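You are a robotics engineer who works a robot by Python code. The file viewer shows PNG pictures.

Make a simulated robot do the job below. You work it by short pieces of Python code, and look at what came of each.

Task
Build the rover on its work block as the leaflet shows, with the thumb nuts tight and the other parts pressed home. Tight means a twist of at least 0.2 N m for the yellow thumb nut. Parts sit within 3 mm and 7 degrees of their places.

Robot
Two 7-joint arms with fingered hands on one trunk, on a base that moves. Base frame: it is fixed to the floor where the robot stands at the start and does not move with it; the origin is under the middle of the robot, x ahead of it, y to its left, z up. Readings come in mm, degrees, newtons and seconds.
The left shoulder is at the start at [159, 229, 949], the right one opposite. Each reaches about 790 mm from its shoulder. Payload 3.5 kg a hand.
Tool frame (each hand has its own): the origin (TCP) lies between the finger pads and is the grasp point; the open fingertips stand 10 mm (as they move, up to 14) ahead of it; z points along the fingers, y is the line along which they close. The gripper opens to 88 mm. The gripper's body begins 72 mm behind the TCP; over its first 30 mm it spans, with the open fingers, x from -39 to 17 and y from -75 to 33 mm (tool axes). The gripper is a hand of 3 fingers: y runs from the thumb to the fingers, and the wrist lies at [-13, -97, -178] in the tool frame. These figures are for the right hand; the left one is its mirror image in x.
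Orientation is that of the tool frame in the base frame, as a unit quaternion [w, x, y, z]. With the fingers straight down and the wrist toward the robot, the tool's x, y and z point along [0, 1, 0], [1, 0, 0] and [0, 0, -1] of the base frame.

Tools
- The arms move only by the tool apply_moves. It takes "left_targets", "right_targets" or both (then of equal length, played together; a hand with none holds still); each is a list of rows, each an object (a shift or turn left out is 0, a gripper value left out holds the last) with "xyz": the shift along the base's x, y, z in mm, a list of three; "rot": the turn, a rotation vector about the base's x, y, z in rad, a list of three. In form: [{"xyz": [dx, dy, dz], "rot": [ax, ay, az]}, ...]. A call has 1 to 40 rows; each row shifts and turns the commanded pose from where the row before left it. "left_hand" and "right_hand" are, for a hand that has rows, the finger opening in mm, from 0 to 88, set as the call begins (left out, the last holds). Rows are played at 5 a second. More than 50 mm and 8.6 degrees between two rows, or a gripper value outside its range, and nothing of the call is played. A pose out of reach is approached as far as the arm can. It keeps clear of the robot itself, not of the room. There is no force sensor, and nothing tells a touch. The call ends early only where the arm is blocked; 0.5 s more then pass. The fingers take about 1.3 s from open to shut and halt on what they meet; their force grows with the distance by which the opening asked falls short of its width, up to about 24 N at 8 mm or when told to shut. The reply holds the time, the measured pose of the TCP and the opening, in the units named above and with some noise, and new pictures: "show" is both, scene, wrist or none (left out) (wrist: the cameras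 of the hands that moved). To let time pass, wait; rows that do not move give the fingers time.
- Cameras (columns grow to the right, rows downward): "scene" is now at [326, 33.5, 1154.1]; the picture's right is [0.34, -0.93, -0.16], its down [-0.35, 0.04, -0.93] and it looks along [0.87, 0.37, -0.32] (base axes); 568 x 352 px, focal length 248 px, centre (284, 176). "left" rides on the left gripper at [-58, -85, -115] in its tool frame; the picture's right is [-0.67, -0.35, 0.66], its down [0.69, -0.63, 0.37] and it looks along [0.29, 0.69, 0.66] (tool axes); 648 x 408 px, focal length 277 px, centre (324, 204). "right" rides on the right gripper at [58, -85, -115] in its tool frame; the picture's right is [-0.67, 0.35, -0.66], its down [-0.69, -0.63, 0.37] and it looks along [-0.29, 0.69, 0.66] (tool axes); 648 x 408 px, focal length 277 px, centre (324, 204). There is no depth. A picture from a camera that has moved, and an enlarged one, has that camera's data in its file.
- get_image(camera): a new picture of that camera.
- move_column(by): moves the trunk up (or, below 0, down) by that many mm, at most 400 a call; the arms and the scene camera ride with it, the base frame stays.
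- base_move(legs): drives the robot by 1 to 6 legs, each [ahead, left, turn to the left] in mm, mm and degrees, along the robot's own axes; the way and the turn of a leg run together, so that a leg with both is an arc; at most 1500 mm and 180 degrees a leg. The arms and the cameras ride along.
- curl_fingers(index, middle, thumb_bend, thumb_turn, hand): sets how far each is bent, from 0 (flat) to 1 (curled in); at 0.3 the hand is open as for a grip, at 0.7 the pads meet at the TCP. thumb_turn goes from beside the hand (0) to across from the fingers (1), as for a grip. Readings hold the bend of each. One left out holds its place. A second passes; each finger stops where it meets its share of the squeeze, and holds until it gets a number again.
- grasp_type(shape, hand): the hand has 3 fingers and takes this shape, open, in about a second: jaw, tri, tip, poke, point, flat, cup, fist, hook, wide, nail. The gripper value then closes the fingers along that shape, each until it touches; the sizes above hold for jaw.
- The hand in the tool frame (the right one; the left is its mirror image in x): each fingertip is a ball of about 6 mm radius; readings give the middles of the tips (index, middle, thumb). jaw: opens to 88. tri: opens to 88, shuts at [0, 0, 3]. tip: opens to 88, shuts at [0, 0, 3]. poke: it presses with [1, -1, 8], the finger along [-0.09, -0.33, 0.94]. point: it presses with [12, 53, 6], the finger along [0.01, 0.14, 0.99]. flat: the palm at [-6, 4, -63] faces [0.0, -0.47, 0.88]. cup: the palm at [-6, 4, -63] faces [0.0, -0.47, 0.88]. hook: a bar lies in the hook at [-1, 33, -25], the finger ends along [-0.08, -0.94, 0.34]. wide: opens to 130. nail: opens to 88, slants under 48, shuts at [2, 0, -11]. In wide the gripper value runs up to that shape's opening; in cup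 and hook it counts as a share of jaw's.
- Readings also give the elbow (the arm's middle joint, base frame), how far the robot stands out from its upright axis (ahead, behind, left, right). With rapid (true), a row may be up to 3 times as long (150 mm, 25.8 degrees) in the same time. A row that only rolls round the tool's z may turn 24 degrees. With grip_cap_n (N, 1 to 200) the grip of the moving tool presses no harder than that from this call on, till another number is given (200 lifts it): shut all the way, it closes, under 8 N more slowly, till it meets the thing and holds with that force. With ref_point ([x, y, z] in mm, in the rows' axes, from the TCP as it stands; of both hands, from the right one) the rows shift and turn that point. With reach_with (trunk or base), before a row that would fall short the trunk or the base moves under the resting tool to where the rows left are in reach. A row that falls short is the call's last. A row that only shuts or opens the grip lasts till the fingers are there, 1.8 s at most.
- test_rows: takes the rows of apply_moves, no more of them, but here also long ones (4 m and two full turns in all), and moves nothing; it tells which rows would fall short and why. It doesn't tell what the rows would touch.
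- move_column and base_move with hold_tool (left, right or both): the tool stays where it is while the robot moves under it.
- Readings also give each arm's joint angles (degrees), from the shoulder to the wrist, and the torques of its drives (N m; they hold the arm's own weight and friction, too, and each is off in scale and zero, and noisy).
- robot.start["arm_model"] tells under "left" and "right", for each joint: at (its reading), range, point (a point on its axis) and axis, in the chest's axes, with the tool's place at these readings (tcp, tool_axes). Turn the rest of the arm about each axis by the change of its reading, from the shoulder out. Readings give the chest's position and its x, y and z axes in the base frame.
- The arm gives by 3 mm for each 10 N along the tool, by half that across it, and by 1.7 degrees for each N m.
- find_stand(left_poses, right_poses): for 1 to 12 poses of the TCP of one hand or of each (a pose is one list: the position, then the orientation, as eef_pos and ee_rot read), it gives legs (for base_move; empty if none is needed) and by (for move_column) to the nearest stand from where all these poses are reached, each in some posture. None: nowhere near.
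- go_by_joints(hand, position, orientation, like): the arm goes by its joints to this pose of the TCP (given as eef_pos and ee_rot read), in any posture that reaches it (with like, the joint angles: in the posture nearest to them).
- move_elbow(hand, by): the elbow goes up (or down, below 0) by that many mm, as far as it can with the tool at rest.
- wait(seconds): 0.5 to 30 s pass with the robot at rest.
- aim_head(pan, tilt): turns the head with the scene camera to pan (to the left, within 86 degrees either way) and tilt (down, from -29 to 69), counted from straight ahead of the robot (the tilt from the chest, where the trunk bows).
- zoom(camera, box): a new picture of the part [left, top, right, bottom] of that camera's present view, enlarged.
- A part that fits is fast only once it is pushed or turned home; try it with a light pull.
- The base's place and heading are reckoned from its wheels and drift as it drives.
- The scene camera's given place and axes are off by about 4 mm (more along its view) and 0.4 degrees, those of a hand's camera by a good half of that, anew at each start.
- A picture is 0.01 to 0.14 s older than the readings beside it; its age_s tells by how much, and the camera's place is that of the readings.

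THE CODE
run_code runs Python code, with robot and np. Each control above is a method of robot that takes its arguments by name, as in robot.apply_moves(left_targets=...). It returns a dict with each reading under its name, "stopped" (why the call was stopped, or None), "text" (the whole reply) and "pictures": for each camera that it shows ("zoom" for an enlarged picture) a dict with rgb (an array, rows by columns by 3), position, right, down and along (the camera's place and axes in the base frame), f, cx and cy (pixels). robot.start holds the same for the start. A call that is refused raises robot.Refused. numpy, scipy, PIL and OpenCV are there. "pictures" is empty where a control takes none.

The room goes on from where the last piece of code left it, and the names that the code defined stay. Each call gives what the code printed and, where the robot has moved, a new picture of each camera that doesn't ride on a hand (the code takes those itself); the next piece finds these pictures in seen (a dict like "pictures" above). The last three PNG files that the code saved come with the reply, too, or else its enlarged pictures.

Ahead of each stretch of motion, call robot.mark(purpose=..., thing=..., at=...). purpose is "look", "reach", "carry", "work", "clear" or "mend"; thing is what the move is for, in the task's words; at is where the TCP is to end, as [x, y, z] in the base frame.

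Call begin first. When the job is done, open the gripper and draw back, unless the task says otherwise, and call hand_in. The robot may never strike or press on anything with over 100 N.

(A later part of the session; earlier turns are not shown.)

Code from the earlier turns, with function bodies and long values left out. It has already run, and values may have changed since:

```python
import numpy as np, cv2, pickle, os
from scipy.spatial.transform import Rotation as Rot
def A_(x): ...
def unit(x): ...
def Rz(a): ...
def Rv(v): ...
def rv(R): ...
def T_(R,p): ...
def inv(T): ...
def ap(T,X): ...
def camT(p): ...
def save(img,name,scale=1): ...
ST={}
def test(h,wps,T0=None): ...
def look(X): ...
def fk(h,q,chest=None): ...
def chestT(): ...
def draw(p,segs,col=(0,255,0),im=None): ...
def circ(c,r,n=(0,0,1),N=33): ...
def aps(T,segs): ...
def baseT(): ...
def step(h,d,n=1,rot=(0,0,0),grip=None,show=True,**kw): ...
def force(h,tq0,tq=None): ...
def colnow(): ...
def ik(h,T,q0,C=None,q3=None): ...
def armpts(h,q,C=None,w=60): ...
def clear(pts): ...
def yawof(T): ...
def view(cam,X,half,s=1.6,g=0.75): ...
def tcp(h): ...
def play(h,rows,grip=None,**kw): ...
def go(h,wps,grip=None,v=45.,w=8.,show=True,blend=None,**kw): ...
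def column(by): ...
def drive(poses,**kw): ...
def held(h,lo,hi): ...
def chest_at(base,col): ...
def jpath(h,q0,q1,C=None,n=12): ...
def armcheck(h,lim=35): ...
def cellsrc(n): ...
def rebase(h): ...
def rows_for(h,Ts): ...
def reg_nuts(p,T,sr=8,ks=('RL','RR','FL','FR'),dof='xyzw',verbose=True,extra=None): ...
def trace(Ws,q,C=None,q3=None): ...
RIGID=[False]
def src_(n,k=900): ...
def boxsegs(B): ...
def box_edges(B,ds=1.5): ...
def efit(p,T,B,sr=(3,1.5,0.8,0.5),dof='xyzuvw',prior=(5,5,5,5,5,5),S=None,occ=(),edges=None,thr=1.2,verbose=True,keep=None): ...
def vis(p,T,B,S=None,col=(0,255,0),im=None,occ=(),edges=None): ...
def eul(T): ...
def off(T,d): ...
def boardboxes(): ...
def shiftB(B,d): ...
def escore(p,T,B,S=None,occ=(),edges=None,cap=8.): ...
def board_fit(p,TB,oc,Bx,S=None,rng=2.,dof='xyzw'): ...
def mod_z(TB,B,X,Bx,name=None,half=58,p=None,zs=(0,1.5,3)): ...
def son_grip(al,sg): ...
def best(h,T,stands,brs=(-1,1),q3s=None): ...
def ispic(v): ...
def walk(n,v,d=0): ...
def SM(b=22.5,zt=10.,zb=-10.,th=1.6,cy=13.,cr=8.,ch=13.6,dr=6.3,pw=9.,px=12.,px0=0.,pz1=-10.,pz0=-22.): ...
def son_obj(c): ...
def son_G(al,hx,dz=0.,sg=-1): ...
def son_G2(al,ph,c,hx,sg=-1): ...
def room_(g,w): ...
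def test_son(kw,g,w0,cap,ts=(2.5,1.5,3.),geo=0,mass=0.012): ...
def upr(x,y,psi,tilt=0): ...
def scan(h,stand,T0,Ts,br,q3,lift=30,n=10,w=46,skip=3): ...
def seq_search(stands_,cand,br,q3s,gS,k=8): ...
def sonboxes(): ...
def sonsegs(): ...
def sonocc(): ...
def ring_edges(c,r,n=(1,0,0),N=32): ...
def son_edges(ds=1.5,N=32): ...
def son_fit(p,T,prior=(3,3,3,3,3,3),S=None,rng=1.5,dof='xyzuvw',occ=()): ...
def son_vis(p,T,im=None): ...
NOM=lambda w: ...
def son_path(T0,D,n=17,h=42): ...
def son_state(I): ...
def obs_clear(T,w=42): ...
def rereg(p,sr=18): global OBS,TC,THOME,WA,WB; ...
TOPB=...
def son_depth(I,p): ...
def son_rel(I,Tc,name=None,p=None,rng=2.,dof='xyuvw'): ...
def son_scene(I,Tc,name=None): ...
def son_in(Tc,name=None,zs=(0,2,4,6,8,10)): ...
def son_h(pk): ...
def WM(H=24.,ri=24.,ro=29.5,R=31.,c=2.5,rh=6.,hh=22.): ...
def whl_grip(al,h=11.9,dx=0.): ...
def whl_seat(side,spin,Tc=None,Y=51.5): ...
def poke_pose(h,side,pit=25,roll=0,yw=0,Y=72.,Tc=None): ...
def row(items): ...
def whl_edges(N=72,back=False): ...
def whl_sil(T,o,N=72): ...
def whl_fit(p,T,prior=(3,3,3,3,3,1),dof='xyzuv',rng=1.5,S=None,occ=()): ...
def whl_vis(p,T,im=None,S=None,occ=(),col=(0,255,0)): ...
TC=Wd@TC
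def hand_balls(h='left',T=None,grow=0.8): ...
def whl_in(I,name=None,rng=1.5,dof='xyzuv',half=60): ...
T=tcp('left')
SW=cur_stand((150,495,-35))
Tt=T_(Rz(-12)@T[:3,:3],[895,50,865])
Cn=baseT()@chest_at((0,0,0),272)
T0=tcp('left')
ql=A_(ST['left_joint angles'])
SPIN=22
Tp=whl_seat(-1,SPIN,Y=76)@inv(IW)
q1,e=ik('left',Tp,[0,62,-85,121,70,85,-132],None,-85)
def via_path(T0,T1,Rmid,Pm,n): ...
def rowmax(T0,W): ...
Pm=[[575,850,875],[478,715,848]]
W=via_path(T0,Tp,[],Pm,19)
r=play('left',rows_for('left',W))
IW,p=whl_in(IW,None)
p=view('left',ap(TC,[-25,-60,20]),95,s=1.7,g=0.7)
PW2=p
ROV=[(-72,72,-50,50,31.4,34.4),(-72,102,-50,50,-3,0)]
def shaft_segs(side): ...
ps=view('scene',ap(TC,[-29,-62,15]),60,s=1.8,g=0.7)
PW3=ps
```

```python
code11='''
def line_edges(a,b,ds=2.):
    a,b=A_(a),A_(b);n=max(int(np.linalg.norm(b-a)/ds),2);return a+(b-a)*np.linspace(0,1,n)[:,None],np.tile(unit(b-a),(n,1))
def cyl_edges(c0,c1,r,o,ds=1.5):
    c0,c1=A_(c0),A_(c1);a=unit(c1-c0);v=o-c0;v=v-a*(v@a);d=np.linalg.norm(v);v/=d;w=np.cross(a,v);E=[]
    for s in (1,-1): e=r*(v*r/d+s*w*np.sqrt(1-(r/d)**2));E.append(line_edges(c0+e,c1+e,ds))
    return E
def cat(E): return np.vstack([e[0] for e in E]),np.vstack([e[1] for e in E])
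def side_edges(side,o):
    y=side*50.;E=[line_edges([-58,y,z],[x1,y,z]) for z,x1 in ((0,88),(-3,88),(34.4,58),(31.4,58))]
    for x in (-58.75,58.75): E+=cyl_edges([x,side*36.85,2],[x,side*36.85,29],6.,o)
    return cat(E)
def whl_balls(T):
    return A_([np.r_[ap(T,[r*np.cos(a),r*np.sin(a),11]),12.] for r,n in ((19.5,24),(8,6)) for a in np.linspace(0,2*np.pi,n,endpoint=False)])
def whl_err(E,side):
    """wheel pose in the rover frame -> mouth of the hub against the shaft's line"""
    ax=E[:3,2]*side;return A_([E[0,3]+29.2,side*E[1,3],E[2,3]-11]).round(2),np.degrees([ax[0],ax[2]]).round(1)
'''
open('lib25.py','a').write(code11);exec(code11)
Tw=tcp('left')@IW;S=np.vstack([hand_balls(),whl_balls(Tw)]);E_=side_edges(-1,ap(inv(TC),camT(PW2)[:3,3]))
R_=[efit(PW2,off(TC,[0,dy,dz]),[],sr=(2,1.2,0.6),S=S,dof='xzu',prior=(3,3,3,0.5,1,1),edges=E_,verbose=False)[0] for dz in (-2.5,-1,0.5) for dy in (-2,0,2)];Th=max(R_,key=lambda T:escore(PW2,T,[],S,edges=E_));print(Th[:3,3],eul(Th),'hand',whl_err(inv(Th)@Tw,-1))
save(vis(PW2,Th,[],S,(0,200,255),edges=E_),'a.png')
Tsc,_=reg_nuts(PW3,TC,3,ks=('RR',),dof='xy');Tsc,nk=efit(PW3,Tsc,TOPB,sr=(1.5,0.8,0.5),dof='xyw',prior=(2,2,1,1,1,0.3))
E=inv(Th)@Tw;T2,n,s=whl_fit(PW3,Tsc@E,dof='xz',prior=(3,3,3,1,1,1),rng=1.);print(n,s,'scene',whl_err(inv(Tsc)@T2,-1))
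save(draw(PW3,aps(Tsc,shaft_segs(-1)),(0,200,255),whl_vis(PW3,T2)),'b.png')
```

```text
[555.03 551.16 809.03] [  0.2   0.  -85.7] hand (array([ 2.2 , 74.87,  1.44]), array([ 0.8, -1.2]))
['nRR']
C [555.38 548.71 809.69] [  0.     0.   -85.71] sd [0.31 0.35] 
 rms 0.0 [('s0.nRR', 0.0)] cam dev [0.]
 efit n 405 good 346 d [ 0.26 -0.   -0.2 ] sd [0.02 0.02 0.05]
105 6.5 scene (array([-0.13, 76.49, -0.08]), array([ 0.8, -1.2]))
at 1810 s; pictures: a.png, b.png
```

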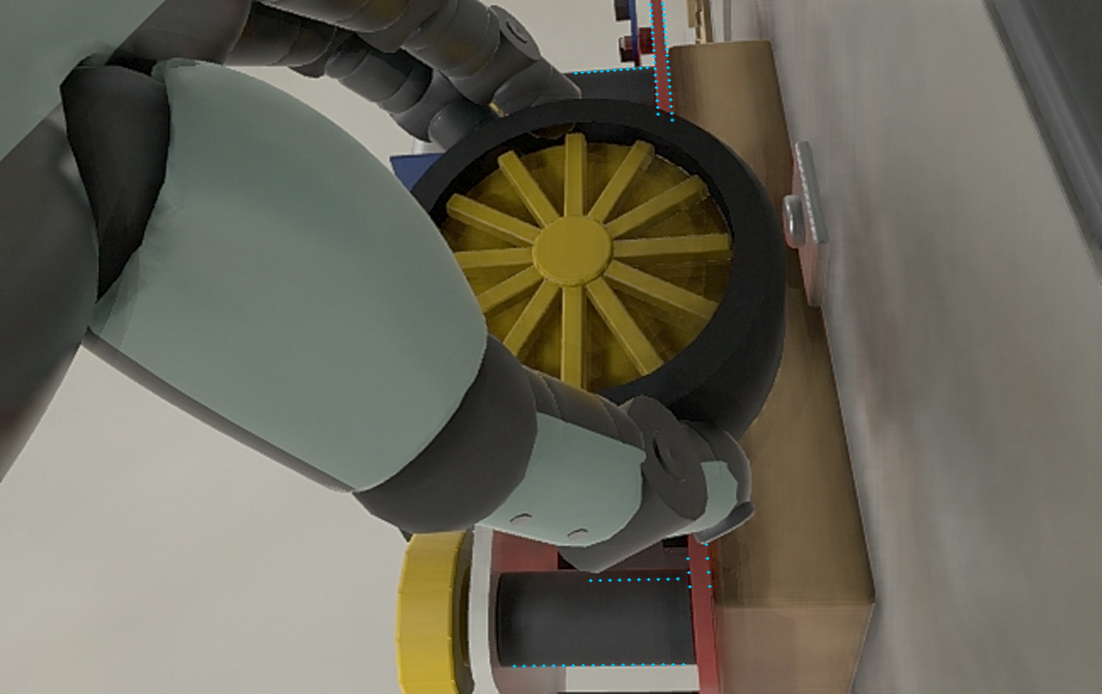

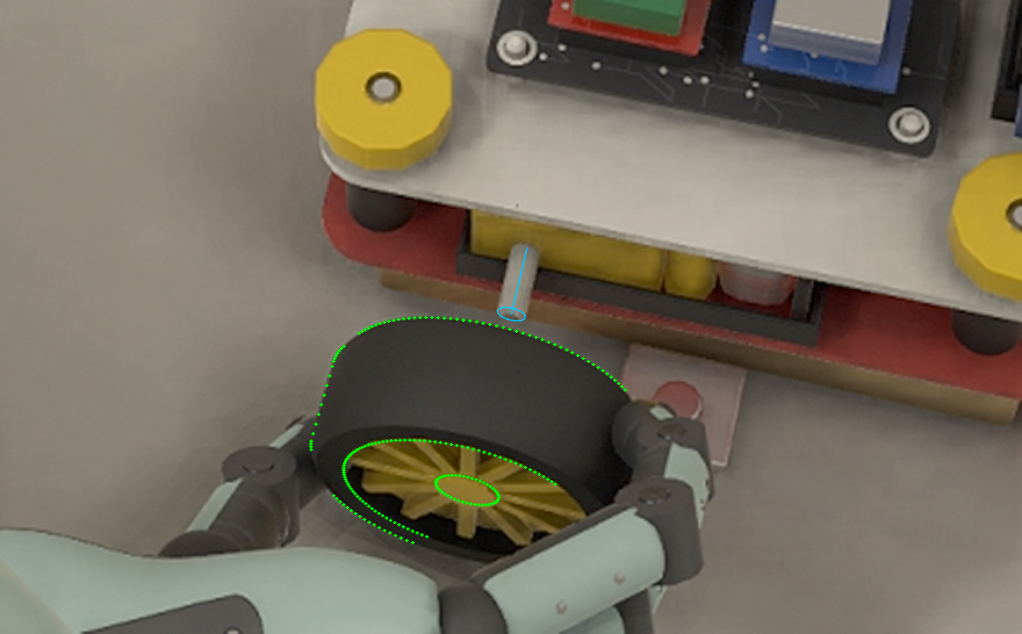

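```python
code12='''
def side_edges(side,o):
    y=side*50.;E=[line_edges([-58,y,z],[x1,y,z]) for z,x1 in ((0,88),(-3,88),(34.4,58),(31.4,58))]
    for x in (-58.75,58.75): E+=cyl_edges([x,side*36.85,2],[x,side*36.85,29],6.5,o)
    return cat(E)
def despin(E):
    z=E[:3,2];x=unit(A_([1.,0,0])-z*z[0]);return T_(np.c_[x,np.cross(z,x),z],E[:3,3])
def near_meas(I,Th,names=(None,None),pics=None):
    I,p=whl_in(I,None) if pics is None else (I,None)
    p=view('left',ap(Th,[-25,-60,20]),95,s=1.7,g=0.7) if pics is None else pics[0]
    Tw=whl_fit(p,tcp('left')@I,rng=1.5,prior=(2,2,2,1.5,1.5,1))[0];S=np.vstack([hand_balls(grow=0),whl_balls(Tw)]);E_=side_edges(-1,ap(inv(Th),camT(p)[:3,3]))
    R_=[efit(p,off(Th,[0,dy,dz]),[],sr=(1.6,1.,0.6),S=S,dof='xzu',prior=(3,3,3,0.5,1,1),edges=E_,verbose=False)[0] for dz in (-1.5,0,1.5) for dy in (-2,0,2)];Th=max(R_,key=lambda T:escore(p,T,[],S,edges=E_))
    E=inv(Th)@Tw;print(' hand',Th[:3,3].round(1),*whl_err(E,-1))
    ps=view('scene',ap(TC,[-29,-55,15]),60,s=1.8,g=0.7) if pics is None else pics[1]
    Tsc,_=reg_nuts(ps,TC,4,ks=('RR',),dof='xy',verbose=False);Tsc,nk=efit(ps,Tsc,TOPB,sr=(1.5,0.8,0.5),dof='xyw',prior=(2,2,1,1,1,0.5),verbose=False)
    T2,n,s=whl_fit(ps,Tsc@despin(E),dof='xz',prior=(3,3,3,1,1,1),rng=1.5);E2=inv(Tsc)@T2;print(' scene',Tsc[:2,3].round(1),round(yawof(Tsc),1),*whl_err(E2,-1),n,s)
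    if names[0]: save(vis(p,Th,[],S,(0,200,255),whl_vis(p,Tw),edges=E_),names[0])
    if names[1]: save(draw(ps,aps(Tsc,shaft_segs(-1)),(0,200,255),whl_vis(ps,T2)),names[1])
    E[:3,3]=E2[:3,3];Th=Tw@inv(E);return inv(tcp('left'))@Tw,Th,E
'''
open('lib25.py','a').write(code12);exec(code12)
IW,Th,E=near_meas(IW,Th,pics=(PW2,PW3))
def whl_goal(Th,E,side,Y):
    """hand pose that puts the wheel on the shaft's line at Y, keeping its spin"""
    ax=A_([0,side,0.]);R=Rv(np.cross(E[:3,2],ax))@E[:3,:3];return Th@T_(R,[-29.2,side*Y,11])@inv(IW)
go('left',[whl_goal(Th,E,-1,63.5)],v=5,w=2)
IW,Th,E=near_meas(IW,Th,('a.png','b.png'))
```

```text
hand [555.1 550.5 806.5] [ 1.6  75.44  0.24] [1.  1.5]
 scene [555.4 548.5] -85.9 [-0.01 75.33  0.32] [1.  1.5] 95 5.5
left at [474.3 569.2 820.7] e [-1.3  1.5  0.7] [ 0.1 -0.1 -0.1] w 55.7 q [   1.   64.  -84.  121.   73.   84. -132.] elb [ 438.  890. 1075.] t 1811.1
t 1811.1 n 117 6.1 tips [[33.8, -7.6, 15.9], [33.7, 5.0, 8.6], [-33.0, -3.1, 12.9]] axis in tool [-0.57  0.01 -0.82] w 55.7
 hand [555.1 549.2 805.2] [-0.09 63.92  0.33] [-0.2  0.2]
 scene [555.4 548.5] -85.9 [-1.8  63.83  0.33] [-0.2  0.2] 84 5.2
at 1811 s; pictures: scene, a.png, b.png
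```

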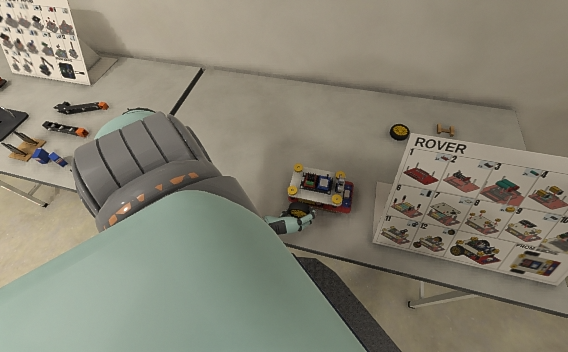

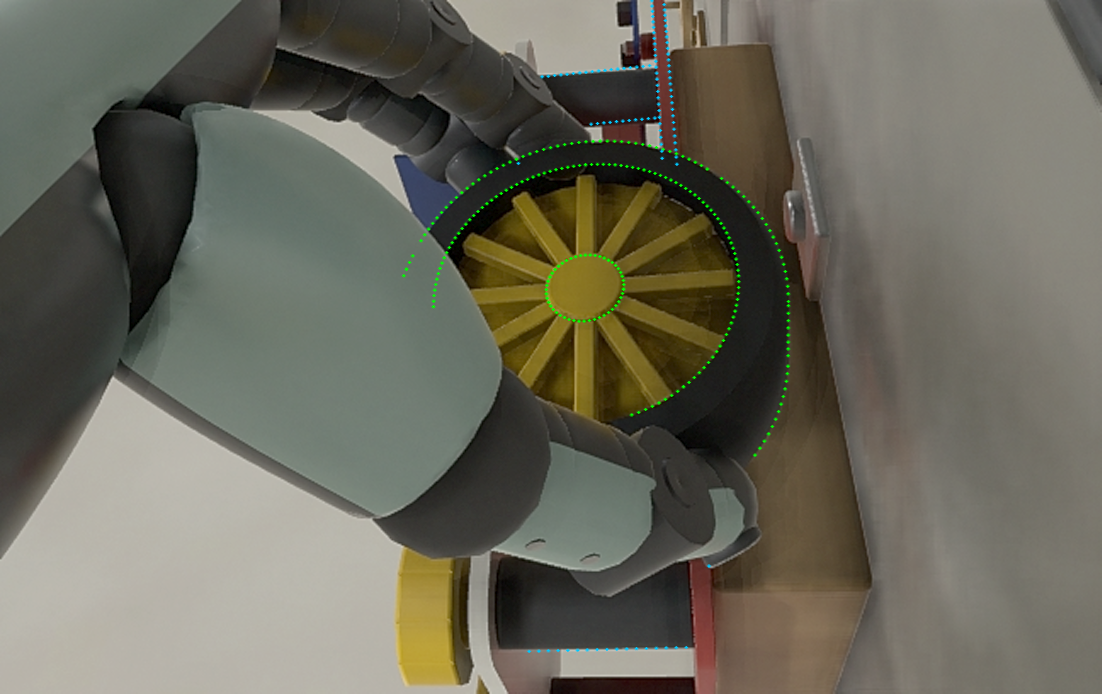

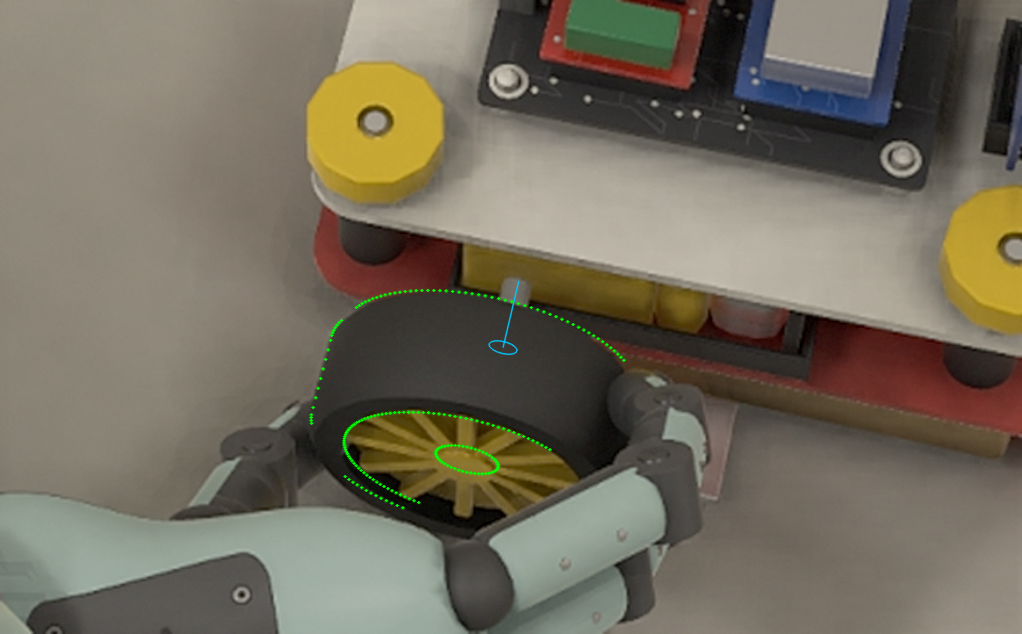

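```python
code13='''
def near_meas(I,Th,names=(None,None)):
    Th=T_(Rz(yawof(TC)),Th[:3,3]);I,p=whl_in(I,None);p=view('left',ap(Th,[-25,-60,20]),95,s=1.7,g=0.7)
    Tw=whl_fit(p,tcp('left')@I,rng=1.5,prior=(2,2,2,1.5,1.5,1))[0];S=np.vstack([hand_balls(grow=-1),whl_balls(Tw)]);E_=side_edges(-1,ap(inv(Th),camT(p)[:3,3]))
    R_=[efit(p,off(Th,[0,dy,dz]),[],sr=(1.6,1.,0.6),S=S,dof='xyz',prior=(3,3,3,0.5,1,1),edges=E_,verbose=False)[0] for dz in (-2,0,2) for dy in (-2,0,2)];Th=max(R_,key=lambda T:escore(p,T,[],S,edges=E_))
    E=inv(Th)@Tw;print(' hand',Th[:3,3].round(1),*whl_err(E,-1))
    ps=view('scene',ap(TC,[-29,-55,15]),60,s=1.8,g=0.7)
    Tsc,_=reg_nuts(ps,TC,4,ks=('RR',),dof='xy',verbose=False);Tsc,nk=efit(ps,Tsc,TOPB,sr=(1.5,0.8,0.5),dof='xyw',prior=(2,2,1,1,1,0.5),verbose=False)
    T2,n,s=whl_fit(ps,Tsc@despin(E),dof='xz',prior=(3,3,3,1,1,1),rng=1.5);E2=inv(Tsc)@T2;print(' scene',Tsc[:2,3].round(1),round(yawof(Tsc),1),*whl_err(E2,-1),n,s)
    if names[0]: save(vis(p,Th,[],S,(0,200,255),whl_vis(p,Tw),edges=E_),names[0])
    if names[1]: save(draw(ps,aps(Tsc,shaft_segs(-1)),(0,200,255),whl_vis(ps,T2)),names[1])
    E[:3,3]=E2[:3,3];return inv(tcp('left'))@Tw,Tw@inv(E),E
'''
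open('lib25.py','a').write(code13);exec(code13)
IW,Th,E=near_meas(IW,T_(np.eye(3),[555,550,809]),('a.png','b.png'))
```

```text
t 1811.1 n 116 6.0 tips [[33.8, -7.6, 15.8], [33.7, 5.0, 8.5], [-33.0, -3.1, 12.8]] axis in tool [-0.57  0.01 -0.82] w 55.7
 hand [556.8 549.  807.9] [-0.48 64.92  1.03] [-0.2 -2.9]
 scene [555.4 548.5] -85.9 [-1.93 65.4   0.21] [-0.2 -2.9] 96 6.1
at 1811 s; pictures: a.png, b.png
```

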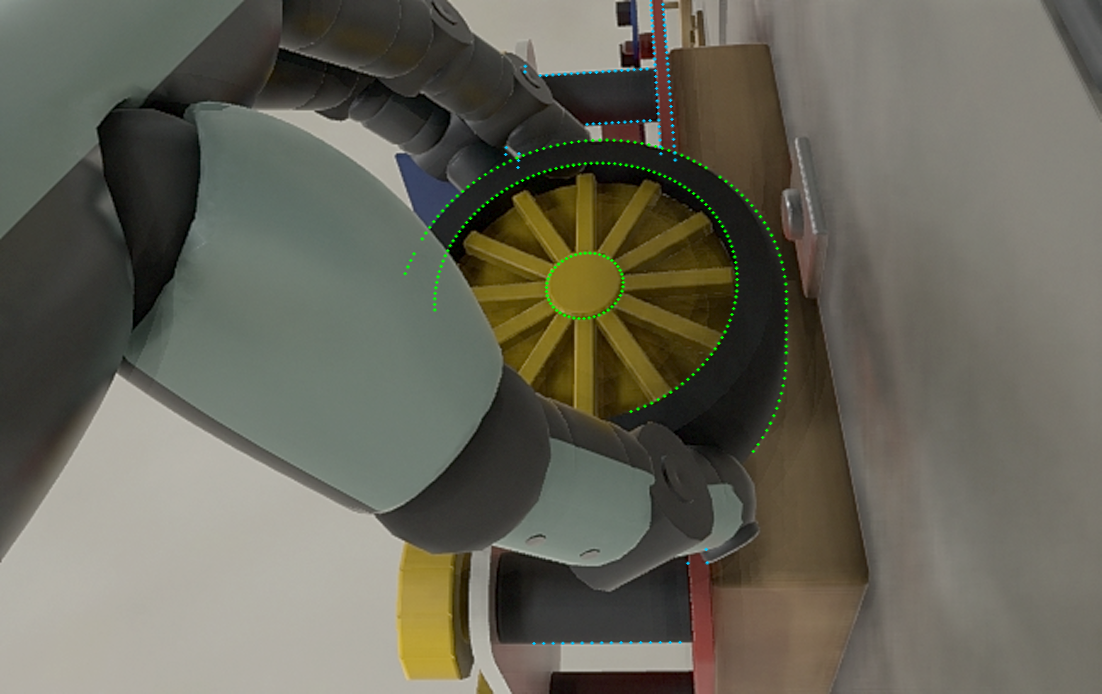

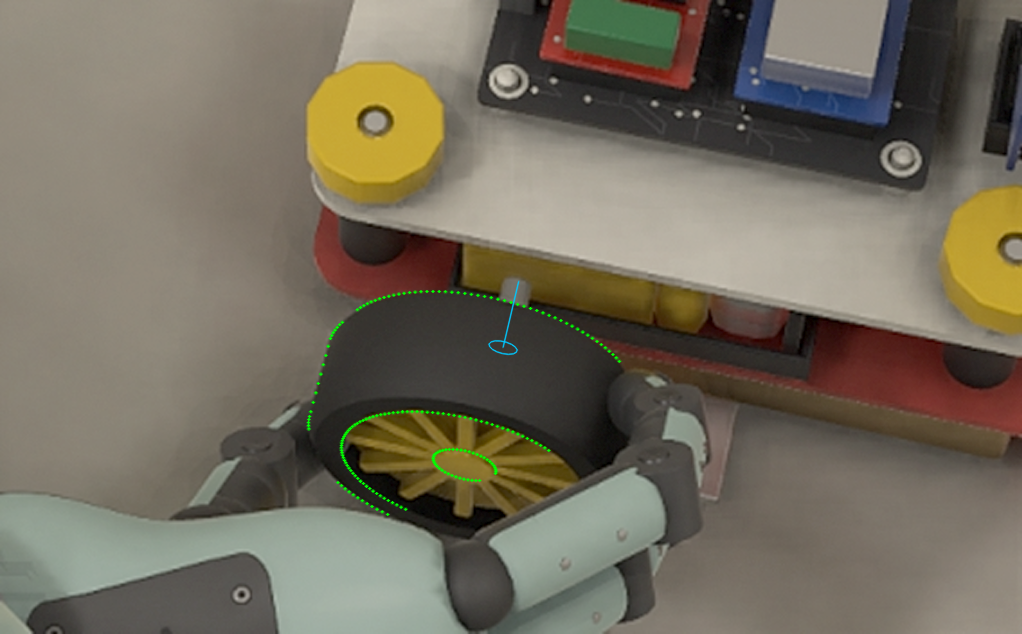

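```python
def whl_fit(p,T,prior=(3,3,3,3,3,1),dof='xyzuv',rng=1.5,S=None,occ=()):
    S=hand_balls() if S is None else S;Ce=camT(p)[:3,:3];o=camT(p)[:3,3];R=[];fr=A_([c in dof for c in 'xyz'])
    for a,b in ((0,0),(1,0),(-1,0),(0,1),(0,-1),(1,1),(-1,-1),(1,-1),(-1,1))[:9 if rng>2 else 5]:
        d=T[:3,:3]@((T[:3,:3].T@(Ce[:,0]*a+Ce[:,1]*b)*rng)*fr)
        T0=off(T,d);E=whl_sil(T0,o);T1=efit(p,T0,[],sr=(2.5,1.2,0.7),thr=1.5,S=S,dof=dof,prior=prior,edges=E,occ=occ,verbose=False)[0];R.append((T1,escore(p,T1,[],S,occ,edges=whl_sil(T1,o))))
    T1,s=max(R,key=lambda a:a[1]);T1,n=efit(p,T1,[],sr=(0.7,0.45),S=S,dof=dof,prior=prior,edges=whl_sil(T1,o),occ=occ,verbose=False);return T1,n,round(float(s),1)
E[:3,3]=[-29.2-1.35,-65.0,11+1.0];Th=tcp('left')@IW@inv(E)
go('left',[whl_goal(Th,E,-1,61.0)],v=2.5,w=2)
IW,Th,E=near_meas(IW,T_(np.eye(3),[556.5,549,808]),('a.png','b.png'))
```

```text
left at [478.4 568.2 818.9] e [-0.7  1.3  0.6] [0.1 0.1 0.1] w 55.7 q [   1.   63.  -84.  119.   71.   85. -133.] elb [ 436.  887. 1070.] t 1812.0
t 1812.0 n 115 5.9 tips [[33.8, -7.6, 15.8], [33.8, 5.0, 8.5], [-32.9, -3.2, 12.7]] axis in tool [-0.57  0.01 -0.82] w 55.7
 hand [556. 549. 808.] [ 0.93 60.15 -0.07] [-0.1  0. ]
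 scene [555.4 548.5] -85.9 [-0.39 61.33 -0.07] [-0.1  0. ] 103 6.2
at 1812 s; pictures: scene, a.png, b.png
```

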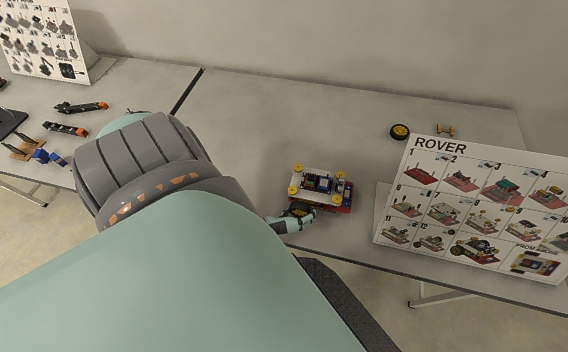

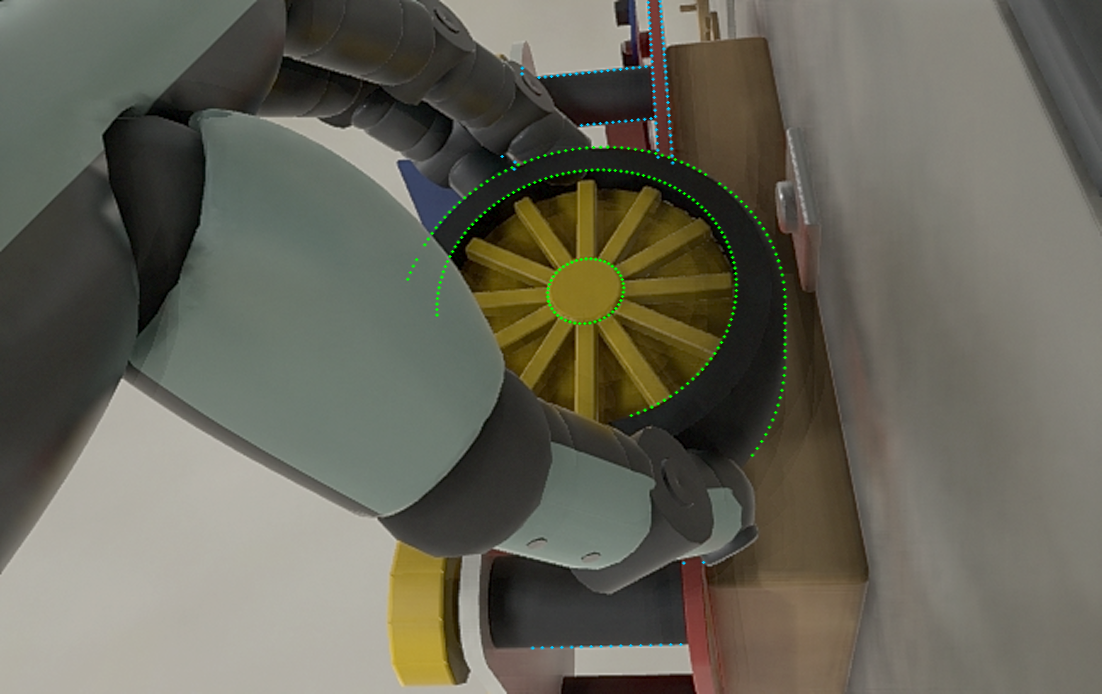

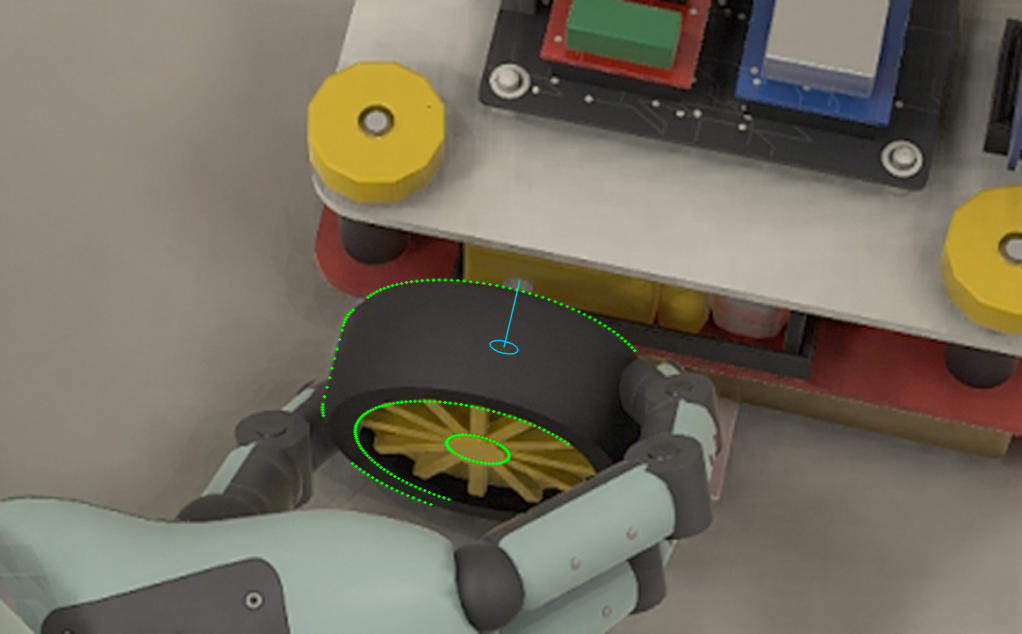

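```python
tq0=A_(ST['left_joint torques'])
step('left',TC[:3,:3]@A_([0.15,4.5,0]),3,show=False);print('F',(TC[:3,:3].T@force('left',tq0)).round(1))
IW,Th,E=near_meas(IW,T_(np.eye(3),[556.2,549,808]),('a.png','b.png'))
```

```text
F [ 0.2  0.1 -0.6]
t 1813.0 n 114 5.8 tips [[32.9, -7.0, 15.9], [33.9, 5.0, 7.9], [-32.8, -3.8, 13.5]] axis in tool [-0.56  0.01 -0.83] w 54.8
 hand [556.2 549.  807.7] [ 1.05 56.29  0.11] [ 0.3 -0.3]
 scene [555.4 548.5] -85.9 [-0.29 57.51  0.12] [ 0.3 -0.3] 106 6.2
at 1813 s; pictures: scene, a.png, b.png
```

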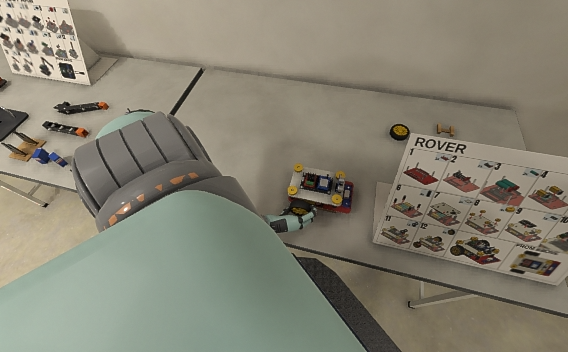

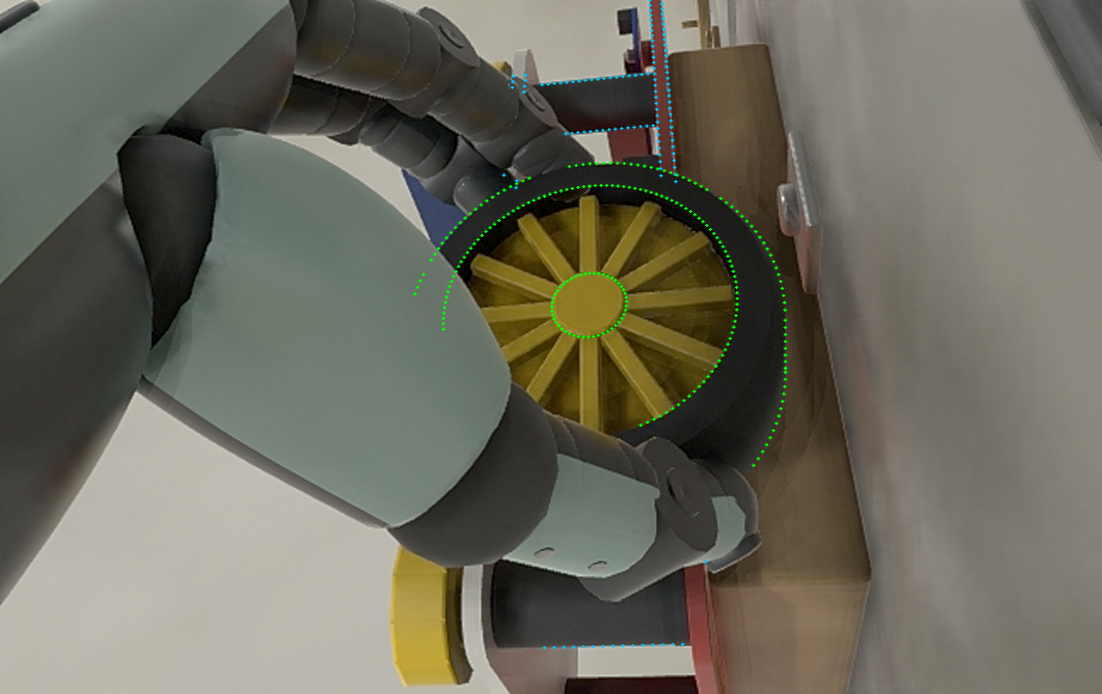

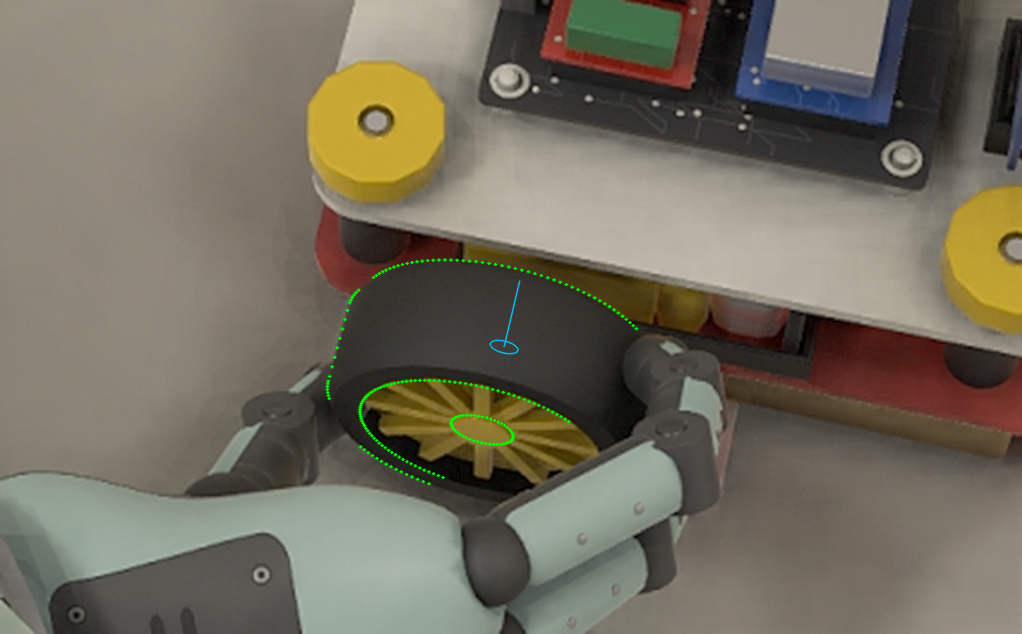

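```python
for n in ['step','near_meas','whl_goal','whl_err','whl_seat','whl_grip']:
    src_(n,60)
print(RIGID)
```

```text
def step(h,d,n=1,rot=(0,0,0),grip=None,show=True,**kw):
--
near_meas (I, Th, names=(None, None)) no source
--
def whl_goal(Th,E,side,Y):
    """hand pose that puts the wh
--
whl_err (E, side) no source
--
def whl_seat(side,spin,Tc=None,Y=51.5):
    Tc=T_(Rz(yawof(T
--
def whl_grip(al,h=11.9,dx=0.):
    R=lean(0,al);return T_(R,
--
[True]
at 1813 s; pictures: none, as the robot has not moved
```

```python
import inspect,glob,re
def findsrc(name,maxn=3000):
    out=None
    for i in range(800,0,-1):
        try: s=cellsrc(i)
        except Exception as e: continue
        if s and ('def '+name+'(') in s:
            k=s.index('def '+name+'(')
            lines=s[k:].split('\n'); o=[lines[0]]
            for l in lines[1:]:
                if l.startswith(' ') or l=='' : o.append(l)
                else: break
            return '\n'.join(o)[:maxn]
    return None
for n in ['near_meas','whl_goal','whl_err','whl_seat','whl_grip']:
    print(findsrc(n)); print('--')
```

```text
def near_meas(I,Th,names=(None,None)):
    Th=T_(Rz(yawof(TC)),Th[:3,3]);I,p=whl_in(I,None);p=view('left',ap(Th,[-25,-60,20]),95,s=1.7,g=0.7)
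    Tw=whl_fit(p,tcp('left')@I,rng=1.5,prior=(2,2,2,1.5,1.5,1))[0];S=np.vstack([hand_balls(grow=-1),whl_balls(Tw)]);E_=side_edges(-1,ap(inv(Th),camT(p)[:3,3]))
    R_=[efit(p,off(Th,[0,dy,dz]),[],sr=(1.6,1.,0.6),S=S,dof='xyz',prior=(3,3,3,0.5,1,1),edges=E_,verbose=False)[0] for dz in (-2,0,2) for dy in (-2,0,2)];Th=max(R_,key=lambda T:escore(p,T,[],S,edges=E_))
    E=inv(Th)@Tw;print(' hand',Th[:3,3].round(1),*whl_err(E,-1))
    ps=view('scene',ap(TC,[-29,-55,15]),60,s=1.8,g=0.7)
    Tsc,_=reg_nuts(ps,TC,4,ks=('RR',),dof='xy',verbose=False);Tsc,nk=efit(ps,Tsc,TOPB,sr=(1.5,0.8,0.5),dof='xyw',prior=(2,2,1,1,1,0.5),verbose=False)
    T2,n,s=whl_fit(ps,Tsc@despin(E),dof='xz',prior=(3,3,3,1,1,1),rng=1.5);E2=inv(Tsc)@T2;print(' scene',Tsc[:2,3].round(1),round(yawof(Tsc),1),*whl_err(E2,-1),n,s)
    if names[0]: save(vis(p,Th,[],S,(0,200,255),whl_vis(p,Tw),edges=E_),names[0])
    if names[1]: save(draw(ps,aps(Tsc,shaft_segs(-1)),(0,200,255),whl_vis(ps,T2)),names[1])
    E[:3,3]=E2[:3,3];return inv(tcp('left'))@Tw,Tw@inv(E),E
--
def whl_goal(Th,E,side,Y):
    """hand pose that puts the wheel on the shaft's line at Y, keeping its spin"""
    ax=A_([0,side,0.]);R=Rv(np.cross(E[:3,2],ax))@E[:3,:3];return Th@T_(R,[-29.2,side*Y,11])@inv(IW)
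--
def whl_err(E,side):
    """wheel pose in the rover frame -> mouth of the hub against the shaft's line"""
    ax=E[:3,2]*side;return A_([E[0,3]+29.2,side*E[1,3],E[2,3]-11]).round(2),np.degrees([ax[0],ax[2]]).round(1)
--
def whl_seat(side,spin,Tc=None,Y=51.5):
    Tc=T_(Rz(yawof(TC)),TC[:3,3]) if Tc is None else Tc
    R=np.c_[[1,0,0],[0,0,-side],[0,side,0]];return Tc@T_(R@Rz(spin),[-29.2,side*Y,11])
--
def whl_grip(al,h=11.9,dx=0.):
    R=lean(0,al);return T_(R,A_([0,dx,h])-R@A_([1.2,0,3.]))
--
at 1813 s; pictures: none, as the robot has not moved
```

```python
for n in ['step','whl_in','whl_fit','side_edges','poke_pose','force']:
    print(findsrc(n,1100)); print('--')
```

```text
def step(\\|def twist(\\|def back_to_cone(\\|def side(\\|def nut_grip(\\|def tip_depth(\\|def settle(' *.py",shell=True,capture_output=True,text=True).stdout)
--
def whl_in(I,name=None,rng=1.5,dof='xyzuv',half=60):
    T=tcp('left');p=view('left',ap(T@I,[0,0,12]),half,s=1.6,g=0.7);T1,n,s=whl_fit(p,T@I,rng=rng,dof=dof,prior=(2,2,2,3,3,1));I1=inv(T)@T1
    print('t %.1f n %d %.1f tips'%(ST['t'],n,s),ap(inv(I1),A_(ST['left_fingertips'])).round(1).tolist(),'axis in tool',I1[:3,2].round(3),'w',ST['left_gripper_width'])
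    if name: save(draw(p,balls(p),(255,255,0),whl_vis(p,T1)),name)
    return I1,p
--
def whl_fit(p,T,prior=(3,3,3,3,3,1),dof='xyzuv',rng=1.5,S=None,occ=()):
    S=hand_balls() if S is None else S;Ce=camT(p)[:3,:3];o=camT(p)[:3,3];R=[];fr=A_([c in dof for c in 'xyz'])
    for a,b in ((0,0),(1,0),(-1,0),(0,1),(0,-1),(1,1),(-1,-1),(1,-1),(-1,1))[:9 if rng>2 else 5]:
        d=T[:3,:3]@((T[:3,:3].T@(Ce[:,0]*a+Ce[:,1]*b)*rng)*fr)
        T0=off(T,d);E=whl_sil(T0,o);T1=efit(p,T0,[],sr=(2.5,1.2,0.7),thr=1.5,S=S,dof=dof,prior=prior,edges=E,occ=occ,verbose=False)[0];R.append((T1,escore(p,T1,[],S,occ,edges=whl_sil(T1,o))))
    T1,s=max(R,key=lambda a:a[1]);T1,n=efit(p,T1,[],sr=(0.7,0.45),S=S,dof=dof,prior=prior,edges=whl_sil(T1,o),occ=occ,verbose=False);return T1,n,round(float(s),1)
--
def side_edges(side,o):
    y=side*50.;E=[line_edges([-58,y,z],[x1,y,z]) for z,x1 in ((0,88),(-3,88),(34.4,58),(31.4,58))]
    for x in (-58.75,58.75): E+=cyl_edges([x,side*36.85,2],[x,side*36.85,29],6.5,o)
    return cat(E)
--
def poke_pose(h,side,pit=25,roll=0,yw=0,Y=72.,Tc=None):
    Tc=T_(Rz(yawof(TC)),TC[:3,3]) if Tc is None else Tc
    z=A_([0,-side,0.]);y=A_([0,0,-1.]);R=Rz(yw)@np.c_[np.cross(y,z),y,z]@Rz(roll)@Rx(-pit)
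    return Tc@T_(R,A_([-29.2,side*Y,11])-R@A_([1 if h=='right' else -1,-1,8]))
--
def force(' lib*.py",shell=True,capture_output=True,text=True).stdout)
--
at 1813 s; pictures: none, as the robot has not moved
```

```python
for i in range(716,724):
    try: print(i,cellsrc(i)[:750]); print('--')
    except Exception as e: print(i,e)
```

```text
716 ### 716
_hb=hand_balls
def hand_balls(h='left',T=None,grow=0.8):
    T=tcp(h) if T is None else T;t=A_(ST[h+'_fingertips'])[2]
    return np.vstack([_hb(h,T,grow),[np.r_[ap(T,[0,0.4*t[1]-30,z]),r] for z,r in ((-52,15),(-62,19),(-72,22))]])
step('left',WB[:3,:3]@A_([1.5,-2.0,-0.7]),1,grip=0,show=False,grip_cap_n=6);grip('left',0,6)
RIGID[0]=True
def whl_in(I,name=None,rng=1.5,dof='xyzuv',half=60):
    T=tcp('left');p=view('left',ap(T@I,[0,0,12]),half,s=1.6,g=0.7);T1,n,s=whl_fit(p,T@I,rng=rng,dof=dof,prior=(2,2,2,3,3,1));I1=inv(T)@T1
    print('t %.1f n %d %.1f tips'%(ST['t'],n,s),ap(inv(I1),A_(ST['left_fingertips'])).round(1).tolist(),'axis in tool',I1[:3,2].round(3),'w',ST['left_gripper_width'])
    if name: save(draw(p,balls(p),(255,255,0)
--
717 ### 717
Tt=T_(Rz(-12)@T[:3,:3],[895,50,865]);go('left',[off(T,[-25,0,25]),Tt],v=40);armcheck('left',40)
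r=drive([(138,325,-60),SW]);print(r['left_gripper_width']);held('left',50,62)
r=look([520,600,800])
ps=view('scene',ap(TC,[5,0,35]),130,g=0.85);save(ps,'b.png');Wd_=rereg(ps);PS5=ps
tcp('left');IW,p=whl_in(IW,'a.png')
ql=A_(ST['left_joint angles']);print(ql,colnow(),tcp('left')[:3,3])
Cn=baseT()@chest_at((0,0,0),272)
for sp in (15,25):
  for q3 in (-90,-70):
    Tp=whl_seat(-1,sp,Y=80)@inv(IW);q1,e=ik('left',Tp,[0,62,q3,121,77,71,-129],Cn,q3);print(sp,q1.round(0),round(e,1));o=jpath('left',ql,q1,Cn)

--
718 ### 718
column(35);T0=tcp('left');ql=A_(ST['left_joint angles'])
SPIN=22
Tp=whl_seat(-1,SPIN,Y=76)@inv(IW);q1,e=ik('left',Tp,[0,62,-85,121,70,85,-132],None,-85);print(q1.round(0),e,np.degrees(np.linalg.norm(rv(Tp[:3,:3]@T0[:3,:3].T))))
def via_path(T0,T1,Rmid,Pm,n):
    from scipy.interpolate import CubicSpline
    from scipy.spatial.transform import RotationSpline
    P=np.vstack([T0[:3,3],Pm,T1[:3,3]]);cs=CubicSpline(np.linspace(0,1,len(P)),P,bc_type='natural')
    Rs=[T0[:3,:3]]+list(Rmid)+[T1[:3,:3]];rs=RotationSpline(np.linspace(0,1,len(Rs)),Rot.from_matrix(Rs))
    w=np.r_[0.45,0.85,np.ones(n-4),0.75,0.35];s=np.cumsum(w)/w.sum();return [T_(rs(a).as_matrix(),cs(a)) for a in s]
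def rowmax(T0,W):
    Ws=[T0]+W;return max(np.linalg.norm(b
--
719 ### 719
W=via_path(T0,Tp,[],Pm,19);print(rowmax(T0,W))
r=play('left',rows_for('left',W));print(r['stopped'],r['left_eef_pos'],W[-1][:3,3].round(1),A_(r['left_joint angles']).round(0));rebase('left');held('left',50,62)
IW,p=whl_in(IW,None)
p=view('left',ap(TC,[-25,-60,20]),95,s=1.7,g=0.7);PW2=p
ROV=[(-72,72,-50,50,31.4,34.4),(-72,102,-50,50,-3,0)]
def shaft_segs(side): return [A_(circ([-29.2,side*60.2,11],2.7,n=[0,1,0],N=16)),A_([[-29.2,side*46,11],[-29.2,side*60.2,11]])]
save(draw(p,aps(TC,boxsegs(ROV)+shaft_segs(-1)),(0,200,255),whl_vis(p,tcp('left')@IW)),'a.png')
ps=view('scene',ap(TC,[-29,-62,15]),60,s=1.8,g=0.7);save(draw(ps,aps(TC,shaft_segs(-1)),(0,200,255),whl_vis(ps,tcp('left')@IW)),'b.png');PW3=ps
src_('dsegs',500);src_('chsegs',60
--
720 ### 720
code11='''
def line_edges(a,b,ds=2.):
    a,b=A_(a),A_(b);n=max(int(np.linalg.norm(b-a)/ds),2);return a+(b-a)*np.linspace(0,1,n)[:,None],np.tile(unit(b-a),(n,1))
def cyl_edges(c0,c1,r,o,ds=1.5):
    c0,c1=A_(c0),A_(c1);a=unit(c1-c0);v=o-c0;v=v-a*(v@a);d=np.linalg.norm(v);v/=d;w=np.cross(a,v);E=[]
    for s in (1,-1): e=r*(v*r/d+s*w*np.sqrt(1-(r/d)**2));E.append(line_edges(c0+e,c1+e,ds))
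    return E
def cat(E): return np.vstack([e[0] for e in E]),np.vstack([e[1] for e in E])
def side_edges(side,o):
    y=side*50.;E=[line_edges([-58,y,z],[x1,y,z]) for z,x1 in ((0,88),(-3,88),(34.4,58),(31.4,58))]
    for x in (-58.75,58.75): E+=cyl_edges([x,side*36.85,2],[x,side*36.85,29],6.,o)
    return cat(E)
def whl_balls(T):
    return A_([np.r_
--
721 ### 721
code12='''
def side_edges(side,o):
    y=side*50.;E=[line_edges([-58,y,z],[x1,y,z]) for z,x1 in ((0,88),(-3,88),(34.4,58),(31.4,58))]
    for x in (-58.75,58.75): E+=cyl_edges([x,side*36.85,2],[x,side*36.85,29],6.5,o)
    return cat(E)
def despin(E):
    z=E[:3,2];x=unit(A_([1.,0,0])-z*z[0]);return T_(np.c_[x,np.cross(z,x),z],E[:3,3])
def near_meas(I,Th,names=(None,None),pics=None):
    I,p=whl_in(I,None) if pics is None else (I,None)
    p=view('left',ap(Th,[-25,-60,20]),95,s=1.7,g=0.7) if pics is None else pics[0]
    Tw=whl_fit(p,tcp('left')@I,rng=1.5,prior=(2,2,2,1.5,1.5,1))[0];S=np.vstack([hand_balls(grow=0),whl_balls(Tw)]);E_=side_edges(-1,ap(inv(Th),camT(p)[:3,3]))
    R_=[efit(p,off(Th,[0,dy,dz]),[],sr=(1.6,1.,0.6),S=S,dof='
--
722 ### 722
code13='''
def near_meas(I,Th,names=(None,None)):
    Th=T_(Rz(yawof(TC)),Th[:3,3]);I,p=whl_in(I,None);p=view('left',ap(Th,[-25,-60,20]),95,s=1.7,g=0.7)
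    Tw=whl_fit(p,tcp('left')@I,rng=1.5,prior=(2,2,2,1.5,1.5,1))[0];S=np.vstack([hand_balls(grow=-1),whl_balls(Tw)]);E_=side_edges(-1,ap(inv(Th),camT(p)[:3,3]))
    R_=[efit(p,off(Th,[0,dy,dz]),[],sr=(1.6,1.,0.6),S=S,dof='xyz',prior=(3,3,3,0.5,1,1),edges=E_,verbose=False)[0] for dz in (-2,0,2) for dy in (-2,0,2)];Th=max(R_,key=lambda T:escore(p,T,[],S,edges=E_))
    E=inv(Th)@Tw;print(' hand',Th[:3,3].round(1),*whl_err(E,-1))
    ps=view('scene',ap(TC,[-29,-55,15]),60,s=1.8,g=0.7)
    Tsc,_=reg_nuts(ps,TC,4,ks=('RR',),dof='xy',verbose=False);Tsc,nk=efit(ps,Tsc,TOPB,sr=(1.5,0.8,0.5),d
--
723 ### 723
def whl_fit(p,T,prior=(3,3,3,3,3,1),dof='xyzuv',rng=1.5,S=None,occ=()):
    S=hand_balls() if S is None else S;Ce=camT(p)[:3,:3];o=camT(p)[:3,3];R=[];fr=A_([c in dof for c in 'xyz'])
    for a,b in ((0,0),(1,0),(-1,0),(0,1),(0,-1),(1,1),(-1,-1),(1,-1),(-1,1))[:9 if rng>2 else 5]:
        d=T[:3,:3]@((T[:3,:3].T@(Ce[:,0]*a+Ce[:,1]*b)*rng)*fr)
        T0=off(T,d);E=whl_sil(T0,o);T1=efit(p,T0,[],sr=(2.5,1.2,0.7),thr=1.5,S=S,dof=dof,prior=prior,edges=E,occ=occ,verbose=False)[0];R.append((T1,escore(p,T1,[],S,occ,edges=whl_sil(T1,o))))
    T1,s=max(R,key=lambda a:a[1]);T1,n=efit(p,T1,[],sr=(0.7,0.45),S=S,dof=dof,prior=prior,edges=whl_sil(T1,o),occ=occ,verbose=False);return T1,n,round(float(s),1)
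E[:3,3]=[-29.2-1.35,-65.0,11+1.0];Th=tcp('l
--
at 1813 s; pictures: none, as the robot has not moved
```

```python
for i in range(723,728):
    try: print(i,cellsrc(i)[-900:]); print('--')
    except Exception as e: print(i,e)
import subprocess
print(subprocess.run("grep -h -A12 '^def step(' *.py | head -20; grep -h -A8 '^def force(' *.py | head -12",shell=True,capture_output=True,text=True).stdout)
IW,Th,E=near_meas(IW,T_(np.eye(3),[556.2,549,808]),('a.png','b.png'))
print(force('left',tq0))
```

```text
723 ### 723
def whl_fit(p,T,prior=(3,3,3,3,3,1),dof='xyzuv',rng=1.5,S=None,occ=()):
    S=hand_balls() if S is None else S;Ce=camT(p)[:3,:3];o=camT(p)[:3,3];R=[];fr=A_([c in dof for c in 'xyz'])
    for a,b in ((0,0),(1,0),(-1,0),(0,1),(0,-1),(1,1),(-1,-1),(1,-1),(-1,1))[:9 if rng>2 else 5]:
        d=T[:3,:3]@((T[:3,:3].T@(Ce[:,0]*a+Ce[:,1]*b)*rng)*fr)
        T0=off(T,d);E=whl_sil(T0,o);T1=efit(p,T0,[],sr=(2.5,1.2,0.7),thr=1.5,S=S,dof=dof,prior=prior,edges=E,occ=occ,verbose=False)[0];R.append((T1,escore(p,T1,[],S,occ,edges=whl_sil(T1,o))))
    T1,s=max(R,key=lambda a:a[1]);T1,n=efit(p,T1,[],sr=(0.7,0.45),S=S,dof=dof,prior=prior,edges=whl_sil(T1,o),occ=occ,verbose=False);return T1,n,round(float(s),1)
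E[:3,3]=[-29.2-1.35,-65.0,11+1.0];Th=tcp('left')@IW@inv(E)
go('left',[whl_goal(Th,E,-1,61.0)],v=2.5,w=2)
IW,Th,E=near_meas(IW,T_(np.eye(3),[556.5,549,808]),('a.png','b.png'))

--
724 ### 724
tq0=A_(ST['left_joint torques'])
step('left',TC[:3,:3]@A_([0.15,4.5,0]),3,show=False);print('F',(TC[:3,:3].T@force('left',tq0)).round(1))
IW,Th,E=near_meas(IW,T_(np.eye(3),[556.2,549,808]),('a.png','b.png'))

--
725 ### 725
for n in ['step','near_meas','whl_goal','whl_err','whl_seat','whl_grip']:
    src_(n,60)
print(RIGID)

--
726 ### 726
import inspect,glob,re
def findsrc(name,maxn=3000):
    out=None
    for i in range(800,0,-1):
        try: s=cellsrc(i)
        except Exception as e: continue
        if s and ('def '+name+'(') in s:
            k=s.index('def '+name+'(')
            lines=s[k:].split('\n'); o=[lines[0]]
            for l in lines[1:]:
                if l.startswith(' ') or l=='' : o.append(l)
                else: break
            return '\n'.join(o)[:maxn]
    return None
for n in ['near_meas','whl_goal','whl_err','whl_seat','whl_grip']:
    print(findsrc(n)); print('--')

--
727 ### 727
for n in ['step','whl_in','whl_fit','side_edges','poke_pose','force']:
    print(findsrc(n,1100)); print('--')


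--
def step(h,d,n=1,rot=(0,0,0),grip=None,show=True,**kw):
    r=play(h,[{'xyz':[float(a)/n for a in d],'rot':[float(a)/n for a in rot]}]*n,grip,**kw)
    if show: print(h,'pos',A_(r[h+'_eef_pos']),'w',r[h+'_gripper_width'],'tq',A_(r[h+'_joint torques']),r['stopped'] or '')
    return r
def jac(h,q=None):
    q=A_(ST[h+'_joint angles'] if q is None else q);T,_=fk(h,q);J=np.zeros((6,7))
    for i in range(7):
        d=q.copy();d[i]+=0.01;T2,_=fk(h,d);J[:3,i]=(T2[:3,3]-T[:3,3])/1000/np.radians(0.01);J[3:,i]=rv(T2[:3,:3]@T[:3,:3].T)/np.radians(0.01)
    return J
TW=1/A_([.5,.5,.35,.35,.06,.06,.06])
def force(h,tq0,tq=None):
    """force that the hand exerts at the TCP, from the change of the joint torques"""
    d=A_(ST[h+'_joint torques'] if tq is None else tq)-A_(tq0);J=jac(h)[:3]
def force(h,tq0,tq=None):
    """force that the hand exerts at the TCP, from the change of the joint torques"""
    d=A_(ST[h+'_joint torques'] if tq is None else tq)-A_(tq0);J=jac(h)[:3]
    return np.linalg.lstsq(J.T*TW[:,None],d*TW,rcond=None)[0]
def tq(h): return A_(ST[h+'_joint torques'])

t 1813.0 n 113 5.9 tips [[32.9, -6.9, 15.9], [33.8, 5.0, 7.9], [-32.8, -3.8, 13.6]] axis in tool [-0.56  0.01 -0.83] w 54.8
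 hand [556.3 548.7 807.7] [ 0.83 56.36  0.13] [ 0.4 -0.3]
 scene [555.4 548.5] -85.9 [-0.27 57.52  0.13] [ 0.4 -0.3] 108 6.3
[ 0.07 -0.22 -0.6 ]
at 1813 s; pictures: a.png, b.png
```

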